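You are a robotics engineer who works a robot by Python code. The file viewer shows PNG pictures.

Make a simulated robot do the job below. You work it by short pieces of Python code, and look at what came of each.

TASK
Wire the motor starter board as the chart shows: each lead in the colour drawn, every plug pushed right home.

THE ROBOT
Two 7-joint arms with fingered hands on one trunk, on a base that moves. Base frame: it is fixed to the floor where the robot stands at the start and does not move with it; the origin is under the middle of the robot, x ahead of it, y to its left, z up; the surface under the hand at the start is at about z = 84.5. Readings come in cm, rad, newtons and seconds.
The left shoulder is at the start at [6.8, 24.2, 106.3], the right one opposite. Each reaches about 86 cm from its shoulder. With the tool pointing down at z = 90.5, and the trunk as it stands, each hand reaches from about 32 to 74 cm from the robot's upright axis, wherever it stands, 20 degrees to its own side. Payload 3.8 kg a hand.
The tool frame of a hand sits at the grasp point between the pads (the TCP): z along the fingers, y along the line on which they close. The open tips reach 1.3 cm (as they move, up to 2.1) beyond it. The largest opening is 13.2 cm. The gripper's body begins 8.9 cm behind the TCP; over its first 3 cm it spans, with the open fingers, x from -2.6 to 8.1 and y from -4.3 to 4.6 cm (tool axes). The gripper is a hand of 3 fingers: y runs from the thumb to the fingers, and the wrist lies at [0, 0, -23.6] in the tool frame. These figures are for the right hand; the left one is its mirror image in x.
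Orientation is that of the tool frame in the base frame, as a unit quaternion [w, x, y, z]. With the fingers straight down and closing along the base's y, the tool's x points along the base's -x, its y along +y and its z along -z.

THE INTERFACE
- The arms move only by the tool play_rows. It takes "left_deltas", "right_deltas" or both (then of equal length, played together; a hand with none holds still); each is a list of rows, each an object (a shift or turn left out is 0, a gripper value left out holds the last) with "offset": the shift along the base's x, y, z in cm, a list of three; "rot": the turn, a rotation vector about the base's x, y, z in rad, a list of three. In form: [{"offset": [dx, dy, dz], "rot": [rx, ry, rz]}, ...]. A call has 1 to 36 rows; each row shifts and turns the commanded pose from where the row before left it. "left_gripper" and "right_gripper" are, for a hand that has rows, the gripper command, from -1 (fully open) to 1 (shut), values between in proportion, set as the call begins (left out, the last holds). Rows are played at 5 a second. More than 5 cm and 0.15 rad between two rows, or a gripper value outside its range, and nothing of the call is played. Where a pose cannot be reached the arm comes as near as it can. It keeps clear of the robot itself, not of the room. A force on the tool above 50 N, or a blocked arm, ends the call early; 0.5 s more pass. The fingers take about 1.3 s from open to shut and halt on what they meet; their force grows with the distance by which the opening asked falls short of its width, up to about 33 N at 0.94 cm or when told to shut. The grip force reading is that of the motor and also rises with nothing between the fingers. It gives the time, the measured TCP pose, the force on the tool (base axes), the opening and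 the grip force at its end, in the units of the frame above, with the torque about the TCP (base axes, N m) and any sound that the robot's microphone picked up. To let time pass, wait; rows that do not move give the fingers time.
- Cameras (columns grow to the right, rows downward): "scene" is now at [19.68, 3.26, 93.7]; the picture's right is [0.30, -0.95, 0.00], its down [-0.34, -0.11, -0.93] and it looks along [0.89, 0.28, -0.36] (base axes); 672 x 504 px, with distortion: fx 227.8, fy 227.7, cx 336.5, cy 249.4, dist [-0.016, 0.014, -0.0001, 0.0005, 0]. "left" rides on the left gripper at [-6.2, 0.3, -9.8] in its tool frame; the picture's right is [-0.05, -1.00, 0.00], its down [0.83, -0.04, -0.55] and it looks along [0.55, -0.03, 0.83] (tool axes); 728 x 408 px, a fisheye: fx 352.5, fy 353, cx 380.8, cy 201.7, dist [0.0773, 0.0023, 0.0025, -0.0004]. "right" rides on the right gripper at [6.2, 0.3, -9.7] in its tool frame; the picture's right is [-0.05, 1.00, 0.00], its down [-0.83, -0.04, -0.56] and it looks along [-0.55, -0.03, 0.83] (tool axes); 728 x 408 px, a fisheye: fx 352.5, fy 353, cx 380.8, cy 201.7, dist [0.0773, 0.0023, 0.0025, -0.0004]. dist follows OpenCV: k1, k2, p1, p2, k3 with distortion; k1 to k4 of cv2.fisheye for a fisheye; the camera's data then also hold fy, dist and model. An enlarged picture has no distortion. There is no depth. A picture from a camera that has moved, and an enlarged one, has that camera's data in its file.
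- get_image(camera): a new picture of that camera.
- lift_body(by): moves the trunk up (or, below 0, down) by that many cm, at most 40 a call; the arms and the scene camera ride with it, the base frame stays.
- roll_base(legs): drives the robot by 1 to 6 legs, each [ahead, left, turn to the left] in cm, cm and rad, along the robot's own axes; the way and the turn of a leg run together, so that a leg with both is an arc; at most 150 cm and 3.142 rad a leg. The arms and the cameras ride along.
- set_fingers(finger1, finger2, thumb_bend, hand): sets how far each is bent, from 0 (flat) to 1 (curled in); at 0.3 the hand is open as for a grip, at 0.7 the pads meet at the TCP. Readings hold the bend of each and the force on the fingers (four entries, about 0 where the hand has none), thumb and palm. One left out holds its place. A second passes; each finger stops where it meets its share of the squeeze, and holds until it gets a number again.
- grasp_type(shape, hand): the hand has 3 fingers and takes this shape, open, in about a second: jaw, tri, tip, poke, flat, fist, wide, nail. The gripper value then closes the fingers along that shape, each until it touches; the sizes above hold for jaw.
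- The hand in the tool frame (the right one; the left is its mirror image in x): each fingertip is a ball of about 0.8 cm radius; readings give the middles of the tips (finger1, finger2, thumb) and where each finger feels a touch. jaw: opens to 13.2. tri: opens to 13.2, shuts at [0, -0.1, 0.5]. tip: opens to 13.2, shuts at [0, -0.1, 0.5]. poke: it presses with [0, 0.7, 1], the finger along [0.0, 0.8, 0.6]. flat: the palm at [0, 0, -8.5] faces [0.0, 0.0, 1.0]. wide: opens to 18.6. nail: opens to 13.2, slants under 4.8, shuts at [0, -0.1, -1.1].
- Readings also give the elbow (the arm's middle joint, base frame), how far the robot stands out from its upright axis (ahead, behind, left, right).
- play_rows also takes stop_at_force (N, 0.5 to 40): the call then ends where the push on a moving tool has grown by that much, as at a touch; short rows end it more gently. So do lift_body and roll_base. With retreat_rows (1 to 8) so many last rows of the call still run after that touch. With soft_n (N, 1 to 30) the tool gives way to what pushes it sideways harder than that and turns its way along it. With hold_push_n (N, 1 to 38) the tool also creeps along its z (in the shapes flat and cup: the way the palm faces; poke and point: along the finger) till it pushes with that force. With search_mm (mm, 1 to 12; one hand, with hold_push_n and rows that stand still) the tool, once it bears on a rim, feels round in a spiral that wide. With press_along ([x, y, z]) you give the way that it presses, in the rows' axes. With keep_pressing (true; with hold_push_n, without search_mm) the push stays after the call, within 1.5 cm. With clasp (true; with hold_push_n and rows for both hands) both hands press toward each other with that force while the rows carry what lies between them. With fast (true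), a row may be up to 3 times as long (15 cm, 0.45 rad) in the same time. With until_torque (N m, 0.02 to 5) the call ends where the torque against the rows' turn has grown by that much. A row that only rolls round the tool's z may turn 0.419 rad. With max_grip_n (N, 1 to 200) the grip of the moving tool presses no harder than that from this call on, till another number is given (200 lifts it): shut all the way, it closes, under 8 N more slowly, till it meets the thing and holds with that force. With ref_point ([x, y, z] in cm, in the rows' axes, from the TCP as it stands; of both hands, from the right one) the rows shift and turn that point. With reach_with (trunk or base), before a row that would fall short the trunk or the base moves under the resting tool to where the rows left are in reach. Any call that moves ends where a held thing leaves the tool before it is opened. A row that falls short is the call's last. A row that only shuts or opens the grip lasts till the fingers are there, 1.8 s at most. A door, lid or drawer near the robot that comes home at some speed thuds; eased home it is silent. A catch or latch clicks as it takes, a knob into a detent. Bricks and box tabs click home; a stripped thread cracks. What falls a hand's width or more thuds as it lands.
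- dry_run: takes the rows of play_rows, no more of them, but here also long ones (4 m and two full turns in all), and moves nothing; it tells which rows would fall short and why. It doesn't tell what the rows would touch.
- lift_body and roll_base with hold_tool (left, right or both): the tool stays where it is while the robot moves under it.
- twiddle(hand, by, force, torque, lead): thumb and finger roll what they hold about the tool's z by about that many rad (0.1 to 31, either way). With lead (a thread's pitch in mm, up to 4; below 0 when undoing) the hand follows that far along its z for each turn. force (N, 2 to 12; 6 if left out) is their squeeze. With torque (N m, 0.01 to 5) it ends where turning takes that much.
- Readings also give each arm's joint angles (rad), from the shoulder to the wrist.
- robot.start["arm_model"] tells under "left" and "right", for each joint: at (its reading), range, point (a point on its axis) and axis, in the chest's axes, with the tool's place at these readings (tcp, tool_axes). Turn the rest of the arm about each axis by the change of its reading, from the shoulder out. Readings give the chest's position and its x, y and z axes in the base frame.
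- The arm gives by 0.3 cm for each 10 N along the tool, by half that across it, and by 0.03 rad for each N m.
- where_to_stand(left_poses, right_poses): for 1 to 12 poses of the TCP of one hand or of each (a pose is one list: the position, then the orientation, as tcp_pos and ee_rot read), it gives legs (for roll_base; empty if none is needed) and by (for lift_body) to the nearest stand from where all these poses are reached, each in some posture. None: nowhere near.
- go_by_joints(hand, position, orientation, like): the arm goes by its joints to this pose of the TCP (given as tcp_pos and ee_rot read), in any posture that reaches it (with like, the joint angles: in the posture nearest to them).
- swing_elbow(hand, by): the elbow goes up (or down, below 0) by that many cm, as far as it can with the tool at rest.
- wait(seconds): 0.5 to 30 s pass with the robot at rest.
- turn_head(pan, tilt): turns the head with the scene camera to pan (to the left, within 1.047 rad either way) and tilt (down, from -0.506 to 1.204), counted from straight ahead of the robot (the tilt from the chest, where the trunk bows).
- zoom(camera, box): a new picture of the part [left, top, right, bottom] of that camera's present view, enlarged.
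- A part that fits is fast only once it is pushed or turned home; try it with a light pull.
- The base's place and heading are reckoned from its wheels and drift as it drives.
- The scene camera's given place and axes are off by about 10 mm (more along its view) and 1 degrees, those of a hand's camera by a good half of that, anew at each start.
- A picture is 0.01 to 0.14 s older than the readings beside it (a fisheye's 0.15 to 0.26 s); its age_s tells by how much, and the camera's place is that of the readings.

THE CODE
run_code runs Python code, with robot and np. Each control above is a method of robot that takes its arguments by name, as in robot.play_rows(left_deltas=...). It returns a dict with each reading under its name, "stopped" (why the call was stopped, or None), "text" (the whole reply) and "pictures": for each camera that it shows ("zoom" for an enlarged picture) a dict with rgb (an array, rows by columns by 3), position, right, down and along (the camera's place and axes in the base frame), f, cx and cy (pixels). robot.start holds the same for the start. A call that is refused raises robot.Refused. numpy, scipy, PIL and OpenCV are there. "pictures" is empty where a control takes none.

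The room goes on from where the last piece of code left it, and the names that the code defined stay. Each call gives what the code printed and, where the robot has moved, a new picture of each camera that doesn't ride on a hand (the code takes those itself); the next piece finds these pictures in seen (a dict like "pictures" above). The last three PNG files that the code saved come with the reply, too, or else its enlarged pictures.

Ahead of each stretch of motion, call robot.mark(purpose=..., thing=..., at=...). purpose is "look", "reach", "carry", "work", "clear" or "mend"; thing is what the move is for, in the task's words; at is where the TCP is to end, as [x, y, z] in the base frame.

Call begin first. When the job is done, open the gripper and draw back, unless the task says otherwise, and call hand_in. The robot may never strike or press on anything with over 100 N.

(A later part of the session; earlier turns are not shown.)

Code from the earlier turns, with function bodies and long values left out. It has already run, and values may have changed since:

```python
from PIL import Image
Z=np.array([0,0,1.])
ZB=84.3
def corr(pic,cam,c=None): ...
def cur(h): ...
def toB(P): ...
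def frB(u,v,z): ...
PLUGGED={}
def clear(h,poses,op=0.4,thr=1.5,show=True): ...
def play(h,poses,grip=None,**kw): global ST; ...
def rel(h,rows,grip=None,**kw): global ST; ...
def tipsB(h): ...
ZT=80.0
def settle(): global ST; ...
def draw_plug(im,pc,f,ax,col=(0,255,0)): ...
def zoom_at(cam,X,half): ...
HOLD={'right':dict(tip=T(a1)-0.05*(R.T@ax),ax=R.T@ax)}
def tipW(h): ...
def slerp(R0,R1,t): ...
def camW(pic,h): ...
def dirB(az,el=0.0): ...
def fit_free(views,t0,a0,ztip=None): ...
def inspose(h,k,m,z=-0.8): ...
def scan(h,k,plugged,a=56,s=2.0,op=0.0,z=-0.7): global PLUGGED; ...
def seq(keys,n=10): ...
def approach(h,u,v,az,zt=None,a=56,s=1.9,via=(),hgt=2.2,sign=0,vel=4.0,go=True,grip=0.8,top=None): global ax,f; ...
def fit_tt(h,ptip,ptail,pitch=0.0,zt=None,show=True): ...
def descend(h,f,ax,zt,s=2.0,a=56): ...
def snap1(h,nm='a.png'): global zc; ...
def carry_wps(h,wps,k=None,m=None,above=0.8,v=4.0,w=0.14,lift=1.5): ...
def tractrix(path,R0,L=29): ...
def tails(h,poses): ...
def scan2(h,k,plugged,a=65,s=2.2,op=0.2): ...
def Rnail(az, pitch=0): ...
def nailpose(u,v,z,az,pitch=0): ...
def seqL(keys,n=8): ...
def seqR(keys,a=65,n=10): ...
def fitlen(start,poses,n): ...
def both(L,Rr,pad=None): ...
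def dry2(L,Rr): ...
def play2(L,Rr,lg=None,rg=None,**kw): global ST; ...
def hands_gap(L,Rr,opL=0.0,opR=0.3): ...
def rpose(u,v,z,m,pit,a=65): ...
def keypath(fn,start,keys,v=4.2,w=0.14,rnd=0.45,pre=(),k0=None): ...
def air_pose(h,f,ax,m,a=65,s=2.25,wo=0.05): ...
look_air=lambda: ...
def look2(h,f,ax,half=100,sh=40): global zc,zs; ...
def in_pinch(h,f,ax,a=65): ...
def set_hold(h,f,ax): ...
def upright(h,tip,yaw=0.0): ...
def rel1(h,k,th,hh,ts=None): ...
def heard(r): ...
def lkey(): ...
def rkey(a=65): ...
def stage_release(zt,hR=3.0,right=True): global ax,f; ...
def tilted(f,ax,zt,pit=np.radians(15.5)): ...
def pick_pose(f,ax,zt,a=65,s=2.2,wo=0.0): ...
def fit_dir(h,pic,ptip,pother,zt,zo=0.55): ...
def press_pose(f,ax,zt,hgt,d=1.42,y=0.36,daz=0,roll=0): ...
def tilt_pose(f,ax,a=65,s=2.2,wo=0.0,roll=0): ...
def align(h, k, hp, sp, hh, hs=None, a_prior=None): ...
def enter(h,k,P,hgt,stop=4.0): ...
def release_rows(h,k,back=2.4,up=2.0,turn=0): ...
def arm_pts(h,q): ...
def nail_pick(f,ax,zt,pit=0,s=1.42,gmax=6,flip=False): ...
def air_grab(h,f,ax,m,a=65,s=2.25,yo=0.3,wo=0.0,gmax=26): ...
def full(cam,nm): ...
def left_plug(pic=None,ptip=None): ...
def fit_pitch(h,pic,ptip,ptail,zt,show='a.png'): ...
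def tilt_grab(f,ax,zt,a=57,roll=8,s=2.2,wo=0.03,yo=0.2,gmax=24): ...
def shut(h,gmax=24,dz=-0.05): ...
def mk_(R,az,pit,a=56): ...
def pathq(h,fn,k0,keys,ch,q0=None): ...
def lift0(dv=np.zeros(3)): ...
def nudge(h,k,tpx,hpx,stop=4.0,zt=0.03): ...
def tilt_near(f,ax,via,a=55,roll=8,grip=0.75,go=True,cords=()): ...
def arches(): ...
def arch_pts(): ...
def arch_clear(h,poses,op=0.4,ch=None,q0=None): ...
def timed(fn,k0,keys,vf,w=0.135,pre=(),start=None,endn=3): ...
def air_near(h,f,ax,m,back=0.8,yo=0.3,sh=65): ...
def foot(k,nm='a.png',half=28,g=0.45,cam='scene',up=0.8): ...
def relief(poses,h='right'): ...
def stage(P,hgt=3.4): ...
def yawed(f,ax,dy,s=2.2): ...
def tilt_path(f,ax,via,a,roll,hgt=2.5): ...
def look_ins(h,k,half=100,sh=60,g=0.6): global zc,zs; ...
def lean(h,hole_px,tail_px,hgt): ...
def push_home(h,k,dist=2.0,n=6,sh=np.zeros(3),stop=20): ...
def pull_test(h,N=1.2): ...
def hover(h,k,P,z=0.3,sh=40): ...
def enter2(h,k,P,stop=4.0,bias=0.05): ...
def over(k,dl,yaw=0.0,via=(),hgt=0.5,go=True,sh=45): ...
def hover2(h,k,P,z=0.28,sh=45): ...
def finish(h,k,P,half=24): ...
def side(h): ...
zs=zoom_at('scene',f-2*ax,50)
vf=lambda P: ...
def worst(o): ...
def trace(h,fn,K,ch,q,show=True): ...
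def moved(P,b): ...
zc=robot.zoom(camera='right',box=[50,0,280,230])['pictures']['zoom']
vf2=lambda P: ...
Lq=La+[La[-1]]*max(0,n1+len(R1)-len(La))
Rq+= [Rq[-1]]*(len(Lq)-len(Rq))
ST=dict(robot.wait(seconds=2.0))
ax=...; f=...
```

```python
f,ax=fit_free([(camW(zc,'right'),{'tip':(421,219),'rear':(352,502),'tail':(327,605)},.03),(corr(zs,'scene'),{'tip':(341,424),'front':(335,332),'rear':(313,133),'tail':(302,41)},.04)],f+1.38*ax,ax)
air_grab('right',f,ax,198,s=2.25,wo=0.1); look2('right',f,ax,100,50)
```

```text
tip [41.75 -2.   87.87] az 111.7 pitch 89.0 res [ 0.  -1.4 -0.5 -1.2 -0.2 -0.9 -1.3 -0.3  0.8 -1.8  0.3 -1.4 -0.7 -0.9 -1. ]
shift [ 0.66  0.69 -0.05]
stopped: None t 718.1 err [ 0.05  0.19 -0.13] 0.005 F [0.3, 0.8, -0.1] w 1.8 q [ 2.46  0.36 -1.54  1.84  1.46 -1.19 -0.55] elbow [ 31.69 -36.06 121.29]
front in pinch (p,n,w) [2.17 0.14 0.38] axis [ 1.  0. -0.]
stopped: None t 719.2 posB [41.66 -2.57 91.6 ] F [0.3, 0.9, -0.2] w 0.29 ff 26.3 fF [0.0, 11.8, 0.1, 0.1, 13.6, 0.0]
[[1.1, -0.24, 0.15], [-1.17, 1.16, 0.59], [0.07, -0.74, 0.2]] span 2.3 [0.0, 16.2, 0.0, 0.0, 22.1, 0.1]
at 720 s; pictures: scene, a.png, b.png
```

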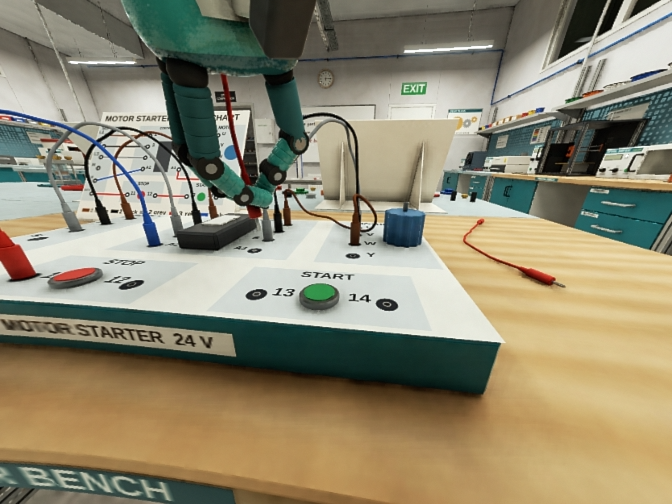

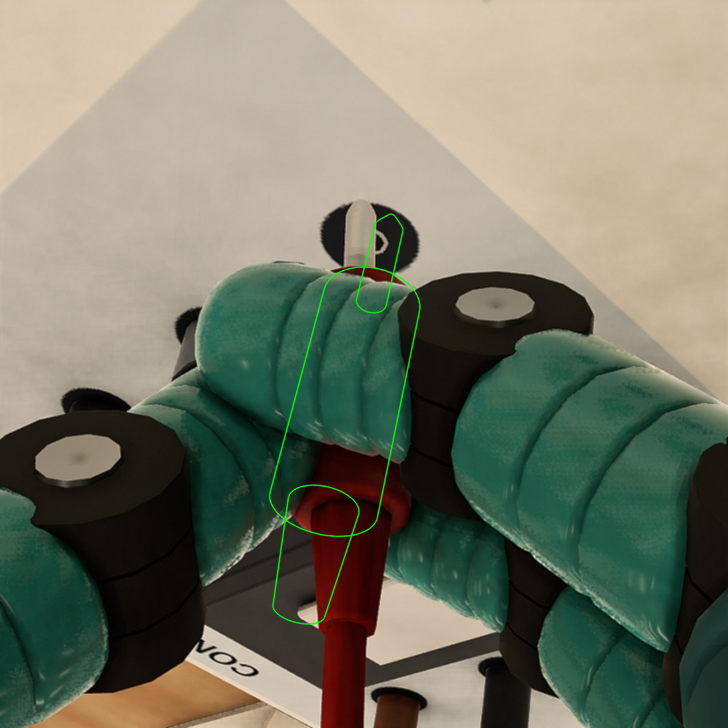

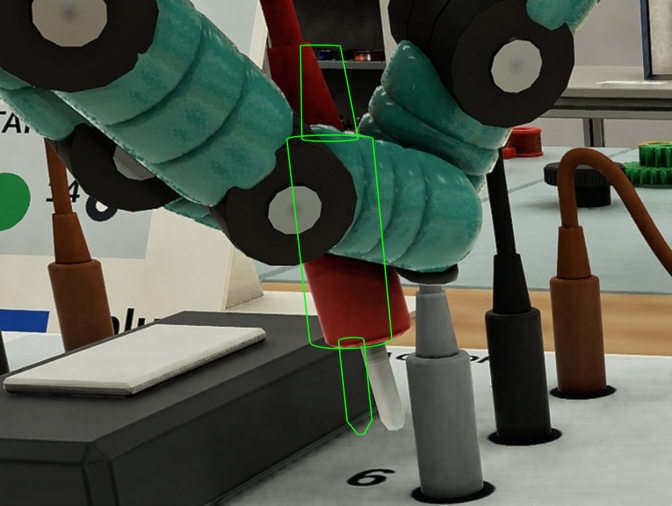

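```python
f,ax=fit_free([(camW(zc,'right'),{'tip':(360,200),'rear':(352,514),'tail':(346,626)},.03),(corr(zs,'scene'),{'tip':(396,430),'front':(368,337),'tail':(289,46)},.04)],f+1.38*ax,ax)
set_hold('right',f,ax); side('right')
over('A1',dl=[2.2,1.6,-6.6,0,0],hgt=0.5,go=False)
```

```text
tip [41.8  -2.48 87.94] az -73.4 pitch 81.2 res [ 0.  -0.7 -0.5 -1.4 -0.6 -0.6 -0.7 -1.2 -0.4 -0.5 -0.1 -2.  -0.3]
front in pinch (p,n,w) [ 2.14 -0.06  0.47] axis [ 0.99 -0.17 -0.  ]
tips dist,s [(1.54, 1.63), (1.12, 2.17), (1.28, 2.07)] tool ax [0.44 0.06 0.89]
offset toward pocket 0.34
hands gap (4.6, 'thumb', 'wrist', 5)
clear {'board': (0.38, 'f1', 6)}
right arch hand (2.6, 'thumb', 3, 'arch0') arm (12.9, 6, 'arch1')
every row is in reach
at 720 s; pictures: scene
```

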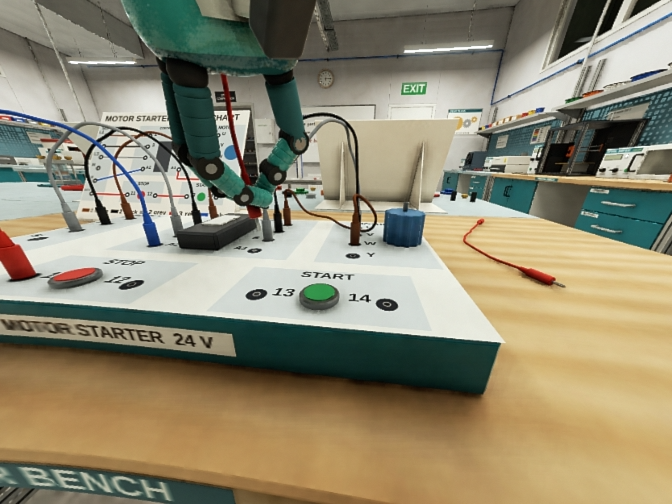

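```python
over('A1',dl=[3.5,2,-6.6,0,0],hgt=0.5)
```

```text
hands gap (5.2, 'thumb', 'wrist', 5)
clear {'board': (0.38, 'f1', 6)}
right arch hand (2.6, 'thumb', 3, 'arch0') arm (12.9, 6, 'arch1')
every row is in reach
stopped: None t 721.3
  left err [-0.2  -0.03 -0.05] w 0.57 fF [2.8, 3.1, 0.0, 0.0, 5.7, 0.0] q [ 1.86  1.94 -0.68  2.22 -1.03  0.95 -1.4 ]
  right err [ 0.24 -0.11  0.23] w 0.28 fF [0.0, 16.3, 0.1, 0.0, 21.8, 0.0] q [ 2.34  0.36 -1.56  1.74  1.4  -1.03 -0.6 ]
tip,front,rear,tail px [[384.0, 263.0], [381.0, 356.0], [374.0, 574.0], [370.0, 685.0]] socket px [408. 217.]
tip,front,rear,tail px [[351.0, 330.0], [341.0, 245.0], [319.0, 64.0], [309.0, -18.0]] socket px [340. 377.]
at 722 s; pictures: scene, a.png, b.png
```

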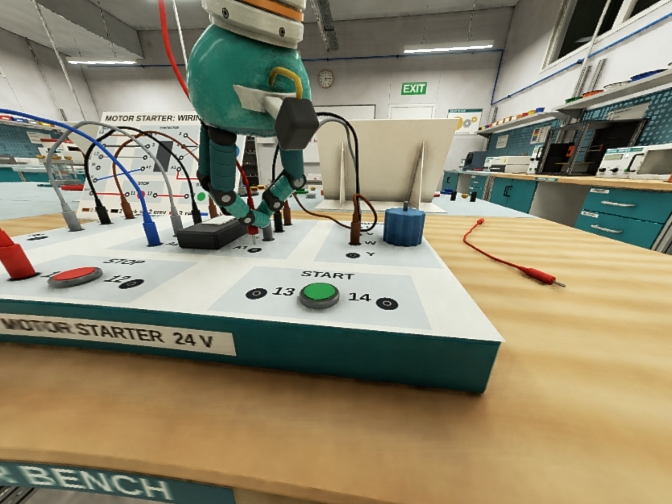

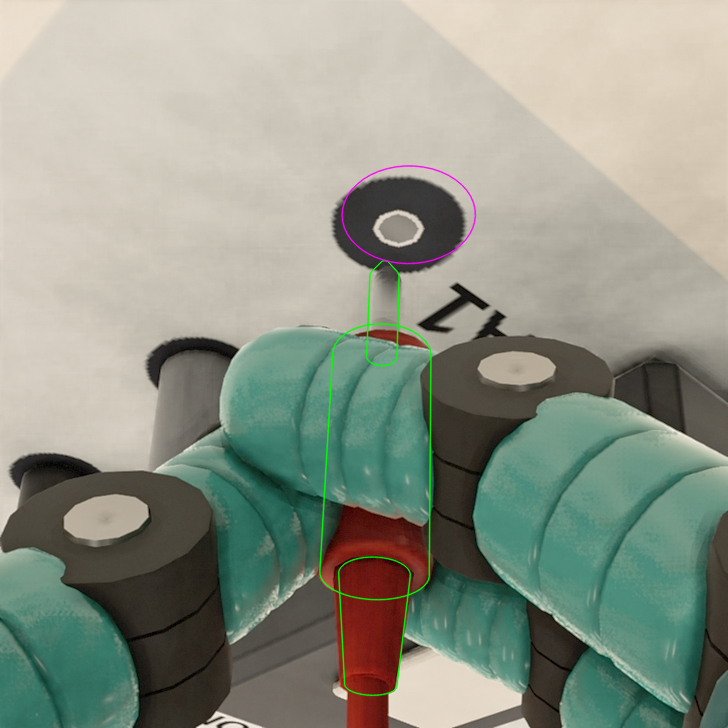

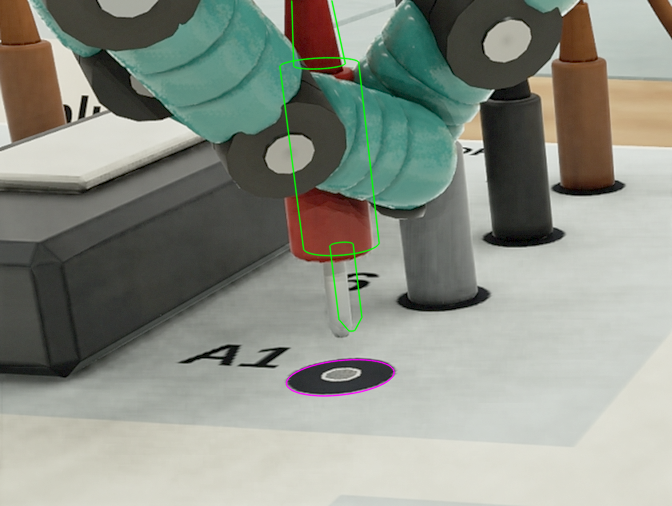

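```python
P,hg=align('right','A1',{'tip':(384,262),'rear':(375,572),'tail':(369,684)},{'tip':(341,338),'front':(333,252),'rear':(313,72)},(398,228),(341,375)); print(hg)
robot.mark(purpose='work',thing='plug into socket A1',at=(P[0]-1.38*Z).tolist())
hover2('right','A1',P,z=0.25)
```

```text
hole-tip [-0.05  0.11 -0.61] axis [-0.01 -0.   -1.  ] tilt 0.8 res [ 1.3  0.5 -0.1  0.1  0.2 -0.5  1.5 -0.1  0.4  0.2  0.  -0.1]
0.6111604005651543
stopped: None t 722.7 posB [45.09 -0.67 88.29] F [0.0, 0.5, -0.6] w 0.19 ff 23.8 fF [0.0, 17.4, 0.0, 0.0, 22.4, 0.0]
tip,front,rear,tail px [[357.0, 283.0], [353.0, 375.0], [344.0, 591.0], [339.0, 699.0]] socket px [359. 271.]
tip,front,rear,tail px [[346.0, 330.0], [336.0, 246.0], [314.0, 68.0], [304.0, -13.0]] socket px [347. 336.]
at 723 s; pictures: scene, a.png, b.png
```

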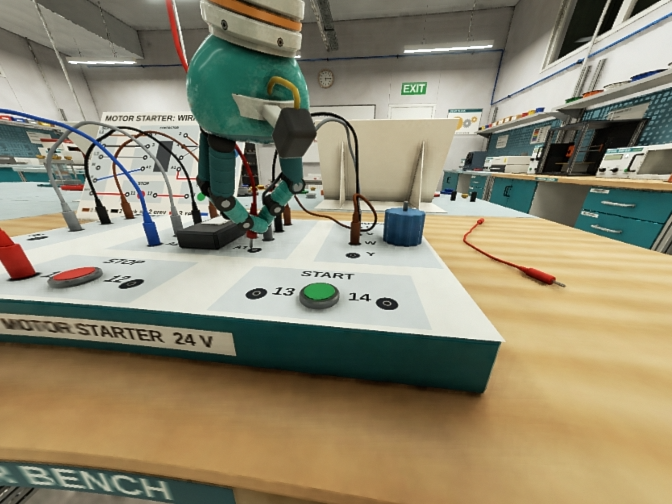

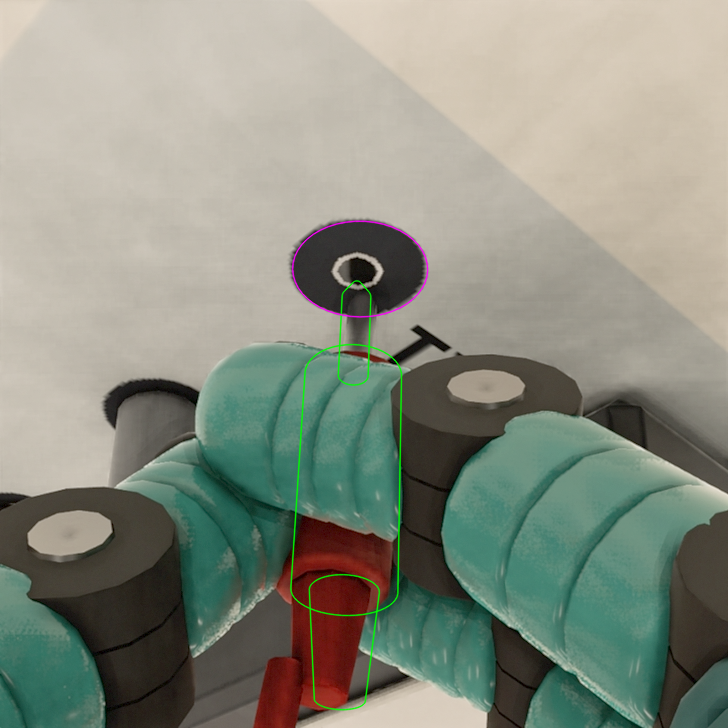

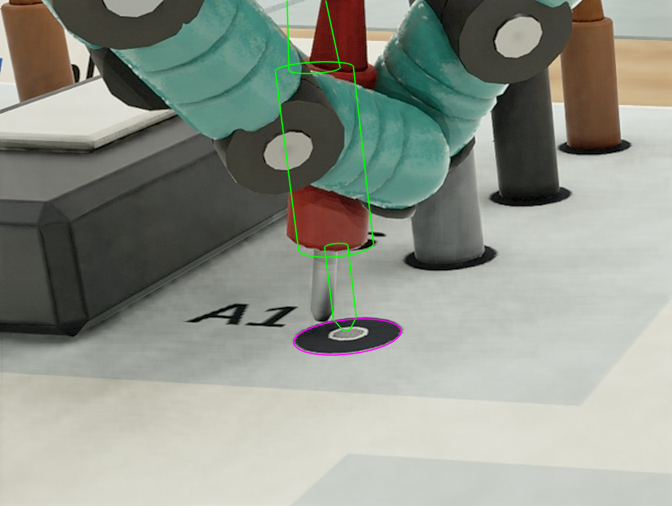

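```python
print(ST['right_fingertips'],ST['right_finger forces']); look_ins('right','A1',100,52)
```

```text
[[1.19, -0.08, 0.23], [-1.17, 0.91, 0.48], [0.03, -0.98, 0.39]] [0.0, 9.6, 0.0, 0.0, 10.1, 0.0]
tip,front,rear,tail px [[357.0, 283.0], [353.0, 375.0], [344.0, 591.0], [339.0, 699.0]] socket px [359. 271.]
tip,front,rear,tail px [[345.0, 320.0], [336.0, 247.0], [317.0, 93.0], [309.0, 23.0]] socket px [346. 325.]
at 723 s; pictures: a.png, b.png
```

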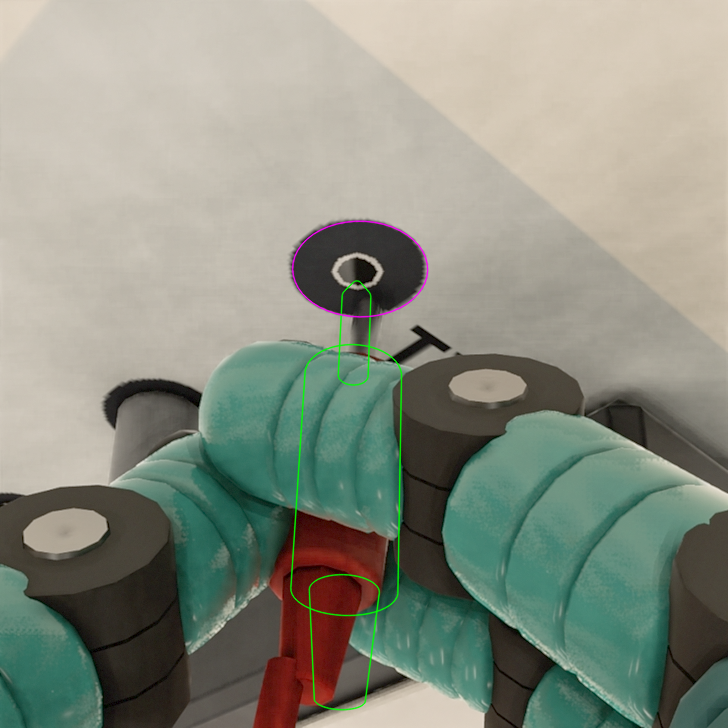

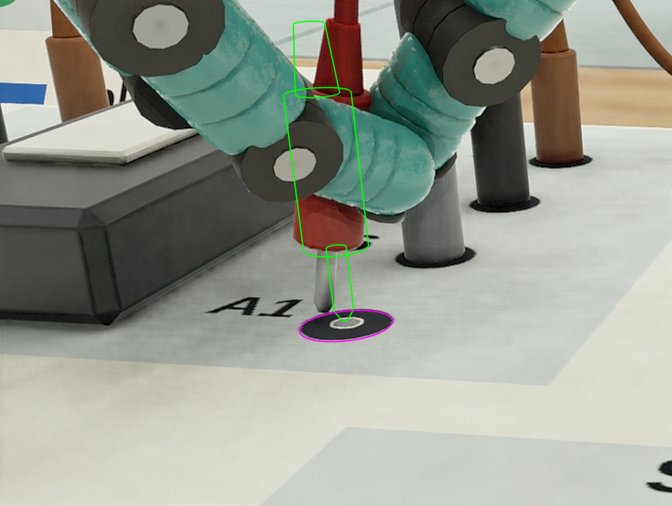

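```python
settle(); print(ST['right_fingertips'],ST['right_finger forces'],ST['right_finger_force']); look_ins('right','A1',100,52)
```

```text
[[1.19, -0.08, 0.23], [-1.17, 0.91, 0.48], [0.03, -0.98, 0.39]] [0.1, 9.4, 0.0, 0.0, 10.1, 0.0] 11.4
tip,front,rear,tail px [[357.0, 283.0], [353.0, 375.0], [344.0, 591.0], [339.0, 699.0]] socket px [359. 271.]
tip,front,rear,tail px [[345.0, 319.0], [336.0, 247.0], [317.0, 93.0], [309.0, 23.0]] socket px [346. 325.]
at 724 s; pictures: scene, a.png, b.png
```

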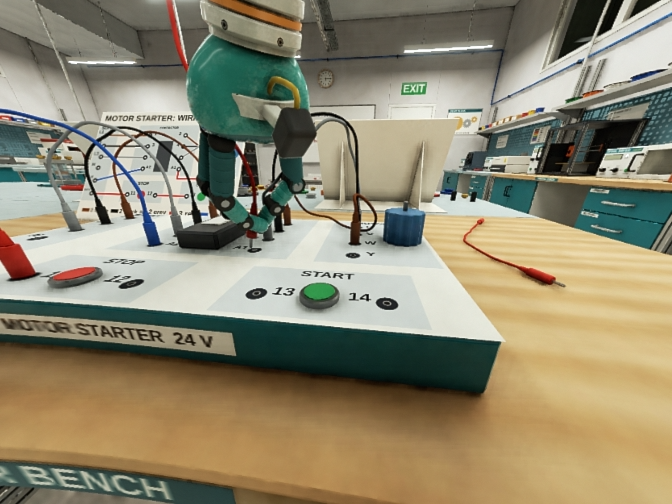

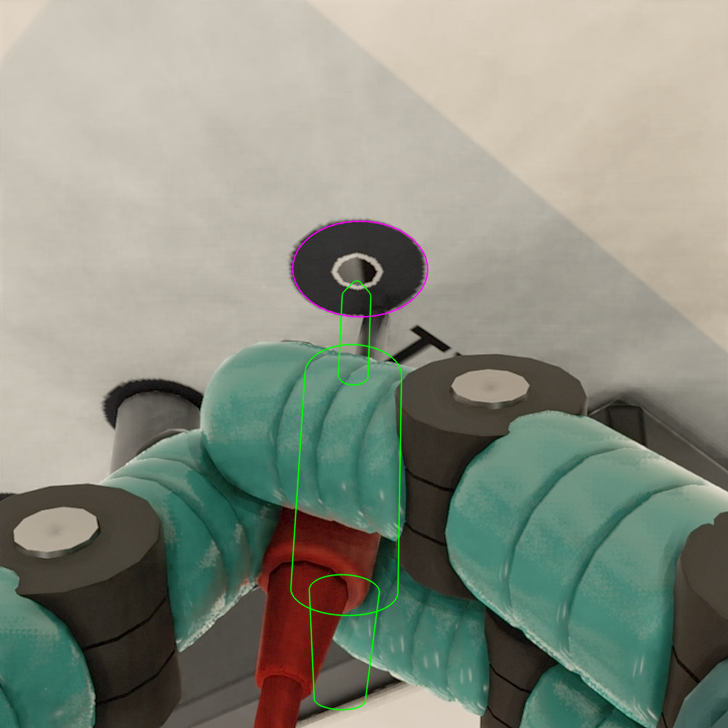

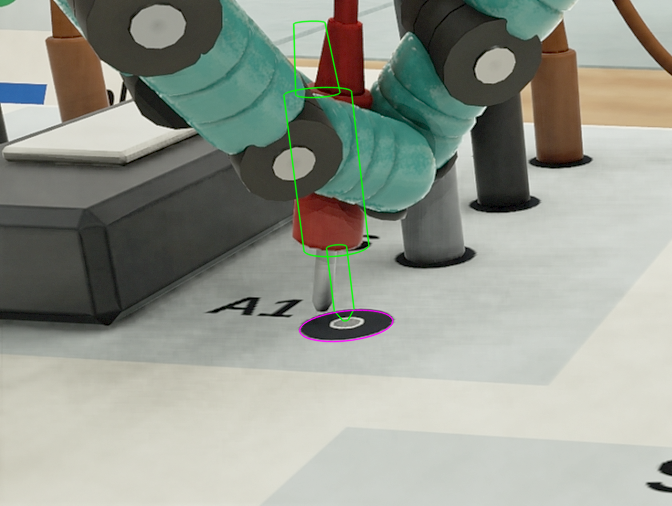

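```python
t_,a_=tipW('right')
f,ax=fit_free([(camW(zc,'right'),{'tip':(378,300),'rear':(312,572),'tail':(283,677)},.03),(corr(zs,'scene'),{'tip':(322,312),'front':(327,240),'rear':(341,97),'tail':(346,22)},.04)],t_,a_)
set_hold('right',f,ax); side('right')
P,hg=align('right','A1',{'tip':(378,300),'rear':(312,572),'tail':(283,677)},{'tip':(322,312),'front':(327,240),'rear':(341,97),'tail':(346,22)},(357,271),(347,324)); print(hg); side('right')
clear('right',[(P[0]+0.25*Z,P[1]),(P[0]-1.4*Z,P[1])],-0.3); print(toB(P[0]-23.6*P[1][:,2]))
```

```text
tip [45.08  0.45 84.66] az 94.4 pitch 78.4 res [ 0.   1.3  1.1  0.1  1.1  1.2 -0.3  0.9  0.8  1.3  1.5  0.6 -1.9  0.9  1.1]
front in pinch (p,n,w) [2.2  0.1  0.38] axis [ 1.    0.03 -0.05]
tips dist,s [(1.41, 1.81), (1.17, 2.13), (1.27, 2.22)] tool ax [0.32 0.21 0.92]
offset toward pocket 0.48
hole-tip [-0.06 -0.45 -0.16] axis [-0.02  0.2  -0.98] tilt 11.5 res [ 0.9  0.7 -0.   0.6  0.6 -0.2  1.   0.6  0.8  0.8  0.2 -1.2  0.4  0.6]
0.1628395098683768
offset toward pocket 0.49
clear {'board': (0.61, 'f1', 1)}
[[ 36.24  -2.57 110.08]]
at 724 s; pictures: none, as the robot has not moved
```

```python
p,R=cur('right'); t_,a_=tipW('right'); tT=P[0]+P[1]@HOLD['right']['tip']+0.28*Z
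poses=[]
for s_ in (0.35,0.75,1.0):
    Rs=slerp(R,P[1],s_); poses.append((t_+(tT-t_)*s_+0.15*np.sin(np.pi*s_)*Z-Rs@HOLD['right']['tip'],Rs))
play('right',poses); settle(); print(ST['right_fingertips'],ST['right_finger forces']); look_ins('right','A1',100,52)
```

```text
stopped: None t 724.9 err [-0.14 -0.   -0.03] 0.003 F [0.5, 0.5, -0.3] w 0.09 q [ 2.41  0.23 -1.58  1.61  1.5  -1.19 -0.69] elbow [ 32.53 -32.46 118.7 ]
[[1.19, -0.08, 0.23], [-1.17, 0.91, 0.48], [0.03, -0.98, 0.39]] [0.0, 9.0, 0.0, 0.0, 9.6, 0.0]
tip,front,rear,tail px [[369.0, 287.0], [349.0, 367.0], [301.0, 561.0], [275.0, 662.0]] socket px [363. 278.]
tip,front,rear,tail px [[345.0, 322.0], [336.0, 248.0], [316.0, 92.0], [307.0, 21.0]] socket px [352. 331.]
at 725 s; pictures: scene, a.png, b.png
```

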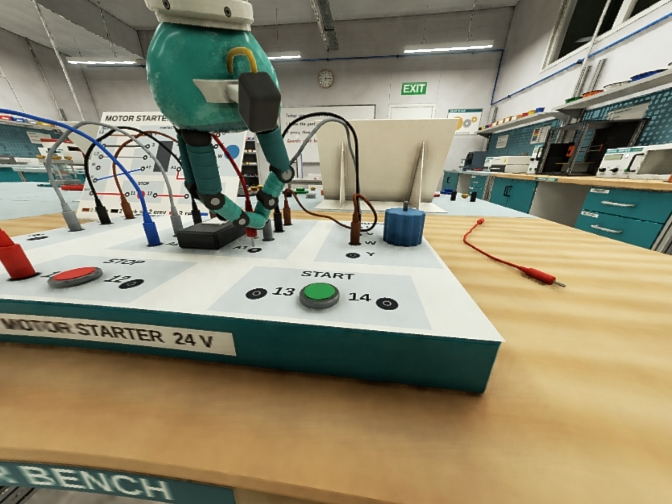

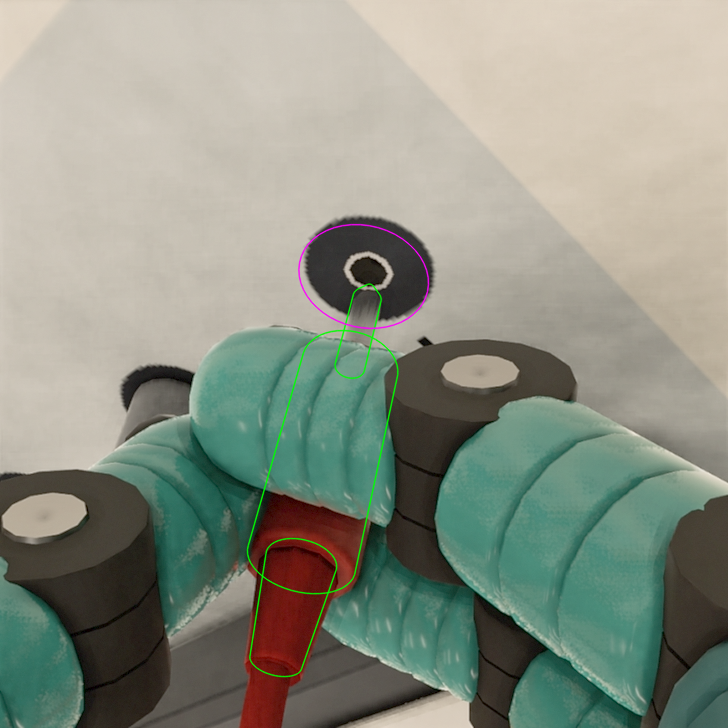

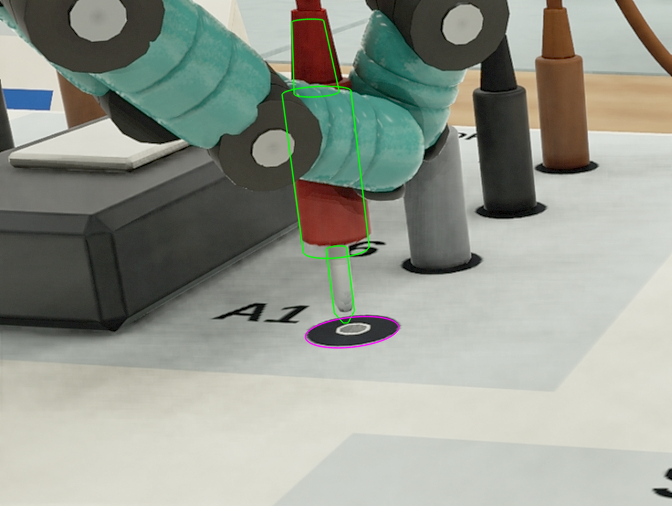

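```python
P,hg=align('right','A1',{'tip':(370,286),'rear':(301,559),'tail':(273,666)},{'tip':(345,312),'front':(337,238),'rear':(318,84),'tail':(308,12)},(368,271),(353,329)); print(hg)
dep=enter2('right','A1',P,bias=0.02); settle(); print(ST['right_fingertips'],ST['right_finger forces']); look_ins('right','A1',100,45)
```

```text
hole-tip [ 0.12 -0.02 -0.36] axis [ 0.    0.01 -1.  ] tilt 0.4 res [ 0.5  0.4  0.1  0.8  0.4 -0.1  0.7  0.2  0.2  0.4  0.2 -0.1  0.5  0.1]
0.3626289969268015
stopped: stopped in row 7 (right hand): the force on the tool changed by as much as was asked; the commanded pose now lies on the row's line, as far along as the tool got t 727.2 posB [44.96 -0.38 87.57] F [0.3, 0.4, 0.0] w 0.08 ff 17.6 fF [0.0, 10.4, 0.1, 0.0, 14.8, 0.0]
depth 0.57
[[1.2, -0.08, 0.13], [-1.27, 0.97, 0.61], [0.02, -0.76, 0.23]] [0.0, 8.1, 0.0, 0.0, 10.4, 0.1]
tip,front,rear,tail px [[375.0, 287.0], [354.0, 367.0], [305.0, 563.0], [279.0, 665.0]] socket px [365. 324.]
tip,front,rear,tail px [[352.0, 328.0], [343.0, 245.0], [322.0, 69.0], [312.0, -11.0]] socket px [347. 294.]
at 728 s; pictures: scene, a.png, b.png
```

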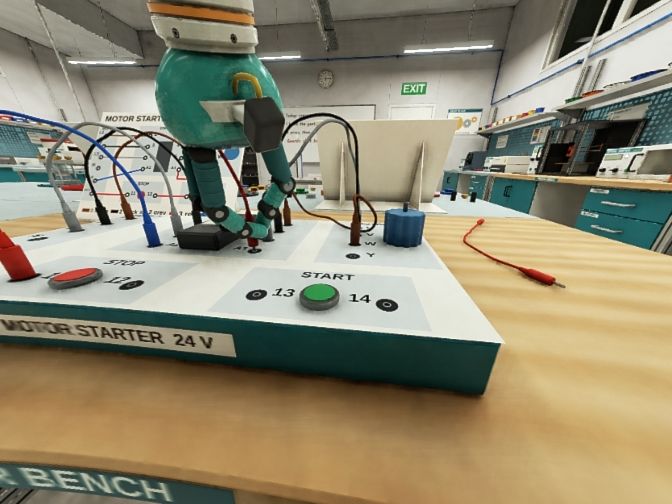

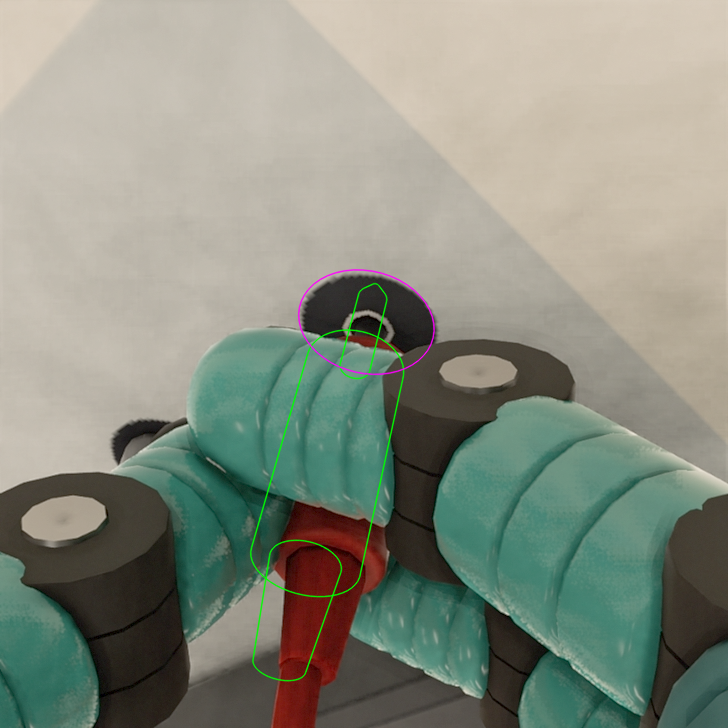

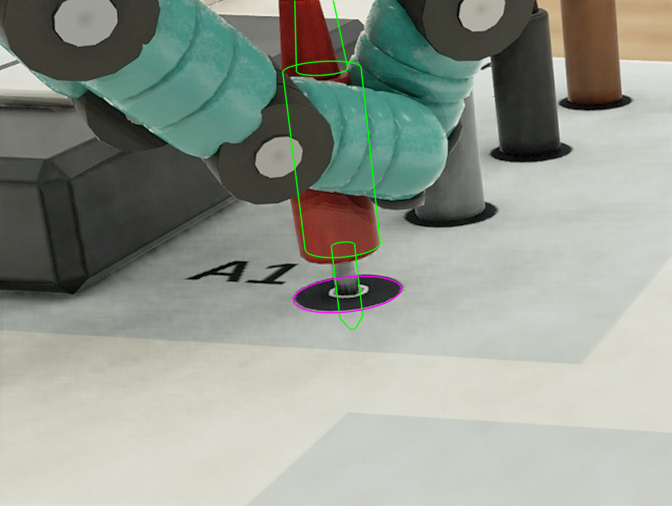

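```python
d=lean('right',(368,328),(307,668),4.68); sh=-0.6*d
if np.linalg.norm(sh)>0.25: sh*=0.25/np.linalg.norm(sh)
ok=push_home('right','A1',2.0,sh=sh); foot('A1','b.png',24)
if ok: pull_test('right',1.5)
foot('A1','a.png',24)
```

```text
tail offset (u,v) [-0.12  0.14]
stopped: None t 729.4 posB [45.19 -0.48 86.32] F [4.5, 0.3, 10.9] w 0.01 ff 31.6 fF [0.1, 14.9, 0.0, 0.0, 26.9, 0.1]
['heard: snap'] down 1.28 [[1.25, -0.44, 0.07], [-1.2, 0.08, 0.21], [-0.03, -0.61, 0.06]] [1.44 2.   1.9 ]
stopped: None t 730.2 posB [45.35 -0.49 86.42] F [2.5, -1.0, 0.1] w 0.0 ff 32.3 fF [0.1, 15.0, 0.1, 0.1, 25.3, 0.1]
mean [2.64, 0.24, -0.16] rose 0.1 []
at 730 s; pictures: scene, b.png, a.png
```

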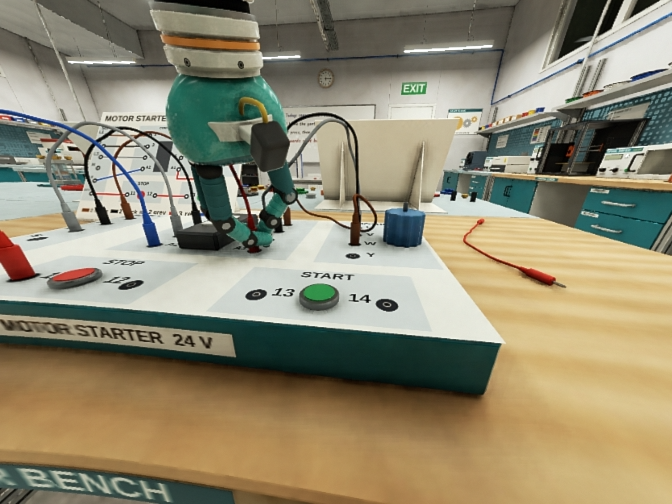

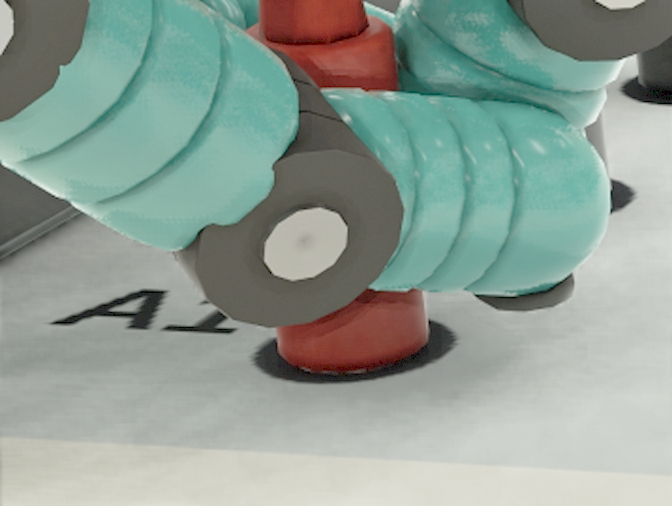

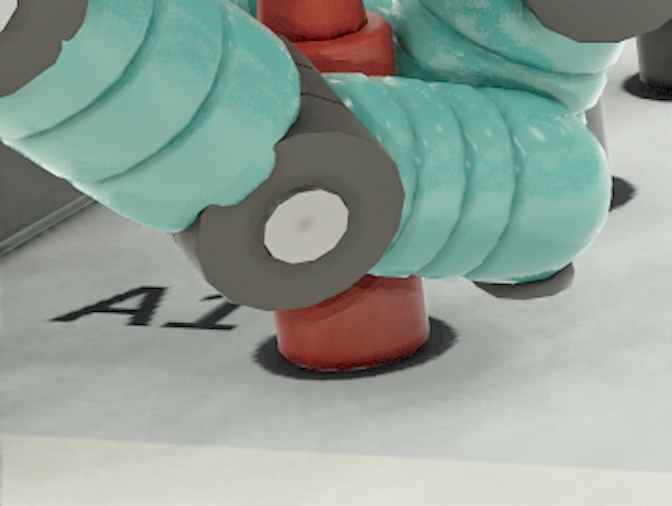

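```python
z0=cur('right')[0][2]
r=rel('right',[-0.3*Z,-0.3*Z,-0.25*Z,-0.2*Z,np.zeros(3)],stop_at_force=18); print(heard(r),'down',z0-cur('right')[0][2],tipsB('right')[:,2]-ZB,ST['right_fingertips'],ST.get('right_touch'))
foot('A1','a.png',14)
```

```text
stopped: None t 731.4 posB [45.3  -0.52 86.25] F [1.7, -0.8, 11.6] w 0.0 ff 32.0 fF [0.0, 15.6, 0.0, 0.0, 26.8, 0.0]
[] down 0.1700000000000017 [1.43 1.93 1.75] [[1.16, -0.39, 0.03], [-1.24, -0.02, 0.25], [0.02, -0.46, 0.1]] [None, [-0.76, 0.5, -0.34], [0.16, -0.13, -0.02]]
at 731 s; pictures: scene, a.png
```

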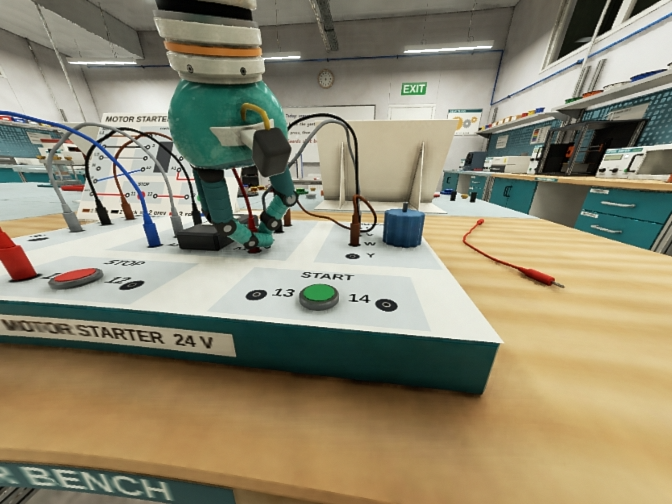

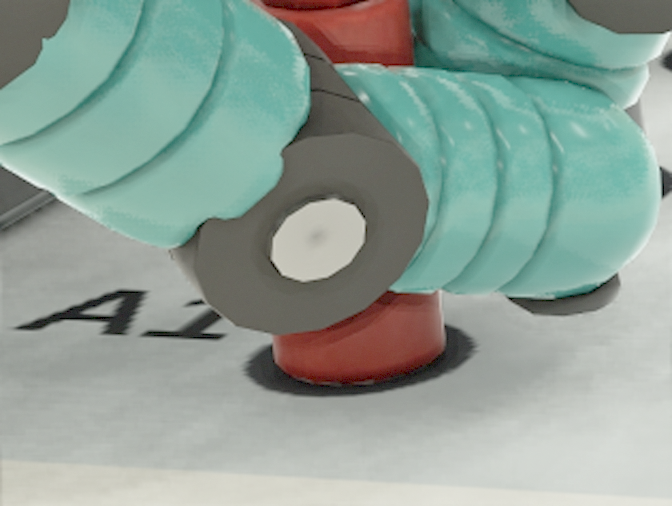

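```python
z0=cur('right')[0][2]
r=rel('right',[-0.25*Z,-0.25*Z,-0.15*Z,np.zeros(3)],stop_at_force=10); print(heard(r),'down',z0-cur('right')[0][2],tipsB('right')[:,2]-ZB,ST['right_fingertips'],ST.get('right_touch'))
foot('A1','a.png',14)
```

```text
stopped: None t 732.4 posB [45.44 -0.56 85.95] F [3.6, -1.8, 19.7] w 0.03 ff 32.1 fF [0.0, 17.4, 0.0, 0.0, 27.4, 0.0]
[] down 0.29999999999999716 [1.12 1.77 1.45] [[1.16, -0.39, 0.03], [-1.19, -0.14, 0.11], [0.02, -0.46, 0.1]] [None, [-0.72, 0.46, -0.36], [0.17, -0.23, -0.01]]
at 732 s; pictures: scene, a.png
```

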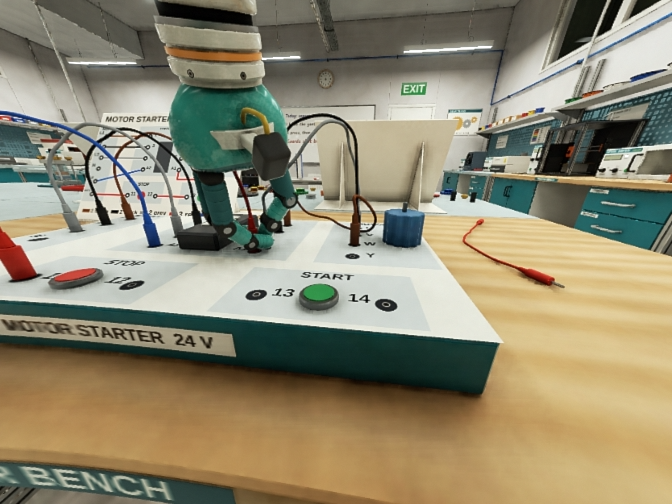

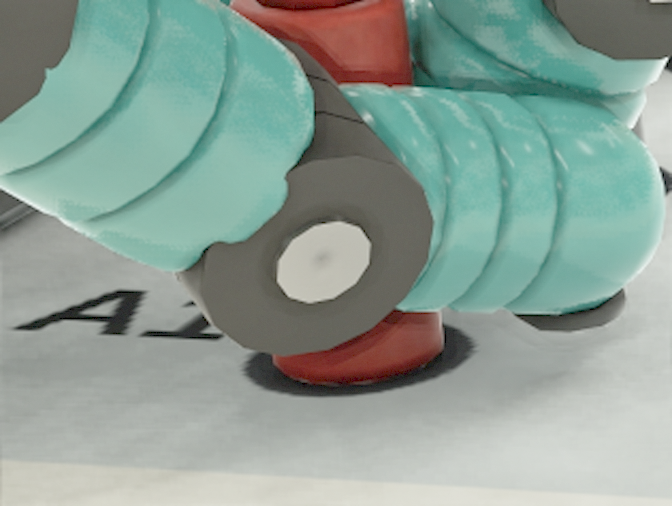

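```python
PLUGGED['A1']='red'; h='right'; kR=rkey(); m=kR[3]; print(kR,lkey())
pre=release_rows('right','A1')
R1=keypath(rpose,pre[-1],[(38.5,-3.5,92.5,m,88),(38,-14,95,192,84),(38.5,-32,95.5,182,79),(34,-50,96,171,78)],v=4.0)
Rr=relief([cur(h)]+pre)+R1
k0=lkey(); keysL=[(45.5,-12,112.5,-78,38),(44.3,-21,102,-88,10),(43.7,-25.5,91,-92,-14),(43.5,-27,85,-93,-25),(43.5,-27.1,82.4,-93,-28)]
L=keypath(nailpose,cur('left'),keysL,k0=k0,v=3.2,w=0.12); nd=12
Lq=[cur('left')]*nd+L; Rq=Rr+[Rr[-1]]*(len(Lq)-len(Rr)); print(len(Rr),len(L),len(Lq))
hands_gap(Lq,Rq); clear('right',Rq,0.3); clear('left',Lq,0.0); arch_clear('right',Rq); arch_clear('left',Lq); dry2(Lq,Rq)
```

```text
[ 45.97  -0.09  85.75 197.71  87.82] [ 47.38  -3.43 117.76 -59.55  55.79]
plug in tool [-0.06  0.74  0.08]
20 16 28
hands gap (4.9, 'thumb', 'wrist', 4)
clear {'board': (0.72, 'f1', 0), 'plug6': (1.47, 'thumb', 0), 'plugA1': (-0.13, 'f1', 0)}
clear {'table': (0.17, 'f1', 27)}
right arch hand (2.3, 'thumb', 0, 'arch0') arm (13.4, 0, 'arch1')
left arch hand (10.9, 'f2', 19, 'arch1') arm (9.7, 27, 'arch1')
every row is in reach
at 732 s; pictures: scene
```

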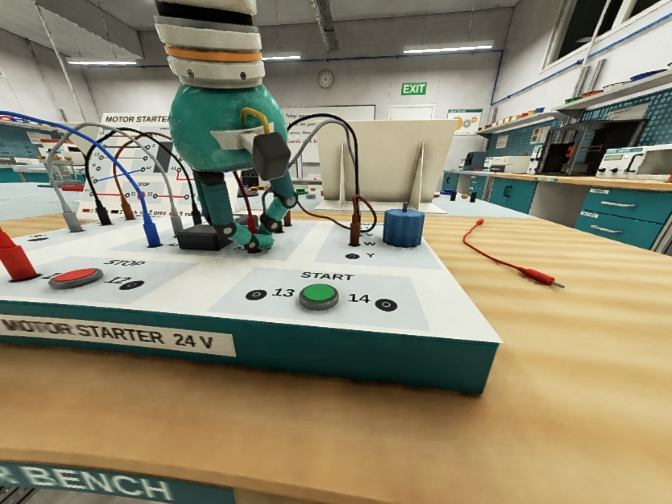

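```python
robot.mark(purpose='clear',thing='plug in socket A1',at=Rq[-1][0].tolist())
r=play2(Lq,Rq,rg=0.73); settle()
robot.mark(purpose='carry',thing='free plug of the A1 lead',at=nailpose(43.5,-27.2,81.6,-93,-30)[0].tolist())
Image.fromarray(robot.get_image(camera='left')['pictures']['left']['rgb']).save('c.png')
foot('A1','b.png',20); print(ST['left_ft_force'])
```

```text
stopped: None t 738.5
  left err [-0.29  0.24  0.02] w 0.66 fF [2.3, 2.1, 0.0, 0.1, 4.2, 0.1] q [ 2.15  0.2  -1.63  1.16 -1.37  1.79 -1.58]
  right err [-0.15  0.03 -1.01] w 1.8 fF [0.1, 0.0, 0.1, 0.1, 0.1, 0.0] q [ 2.26  1.82 -1.54  2.34  1.74 -1.4  -1.17]
[0.0, 0.4, 0.1]
at 739 s; pictures: scene, c.png, b.png
```

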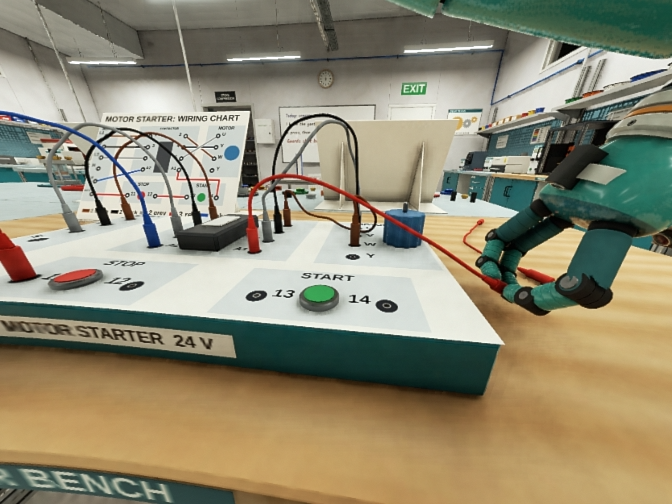

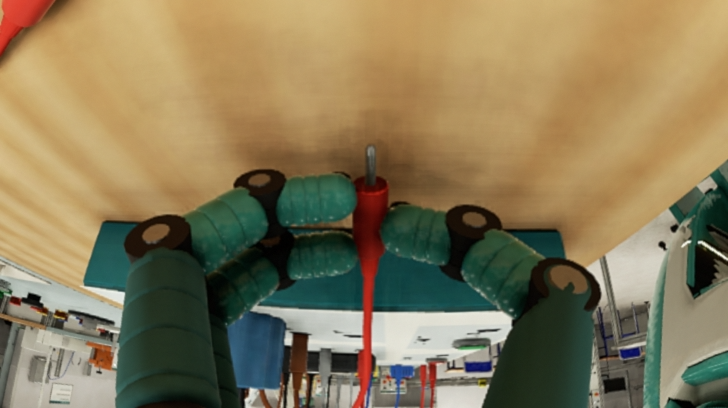

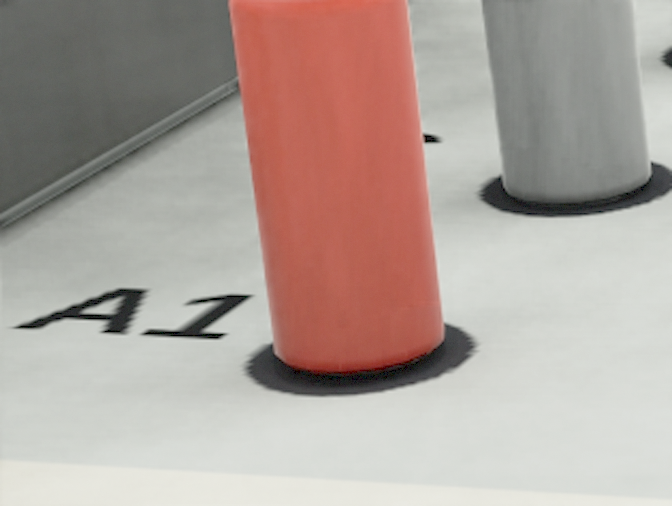

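```python
fA,axA=stage(nailpose(43.5,-27.2,81.6,-93,-30))
look2('left',fA,axA,110,45)
fB=frB(49.4,-36.3,ZT+0.55); axB=dirB(np.radians(-158),0)
zB=zoom_at('scene',fB-1.2*axB,35); Image.fromarray(draw_plug(zB['rgb'].copy(),corr(zB,'scene'),fB,axB)).save('c.png')
```

```text
stopped: None t 740.0 err [ 0.14 -0.02 -0.04] 0.01 F [-0.2, 0.8, 0.9] w 0.65 q [ 2.14  0.14 -1.64  1.05 -1.38  1.81 -1.63] elbow [ 39.73 -11.79 109.03]
stopped: None t 741.2 posB [ 43.69 -26.97  81.06] F [0.1, 0.5, 0.1] w 1.77 ff 0.1 fF [0.0, 0.0, 0.1, 0.0, 0.1, 0.1]
stopped: None t 742.3 posB [ 43.57 -28.77  83.86] F [0.7, -0.8, 0.5] w 1.84 ff 0.1 fF [0.0, 0.0, 0.0, 0.0, 0.1, 0.0]
hand px tip,rear,tail [369.84 212.34 360.06 494.62 357.75 561.25]
at 743 s; pictures: scene, a.png, b.png, c.png
```

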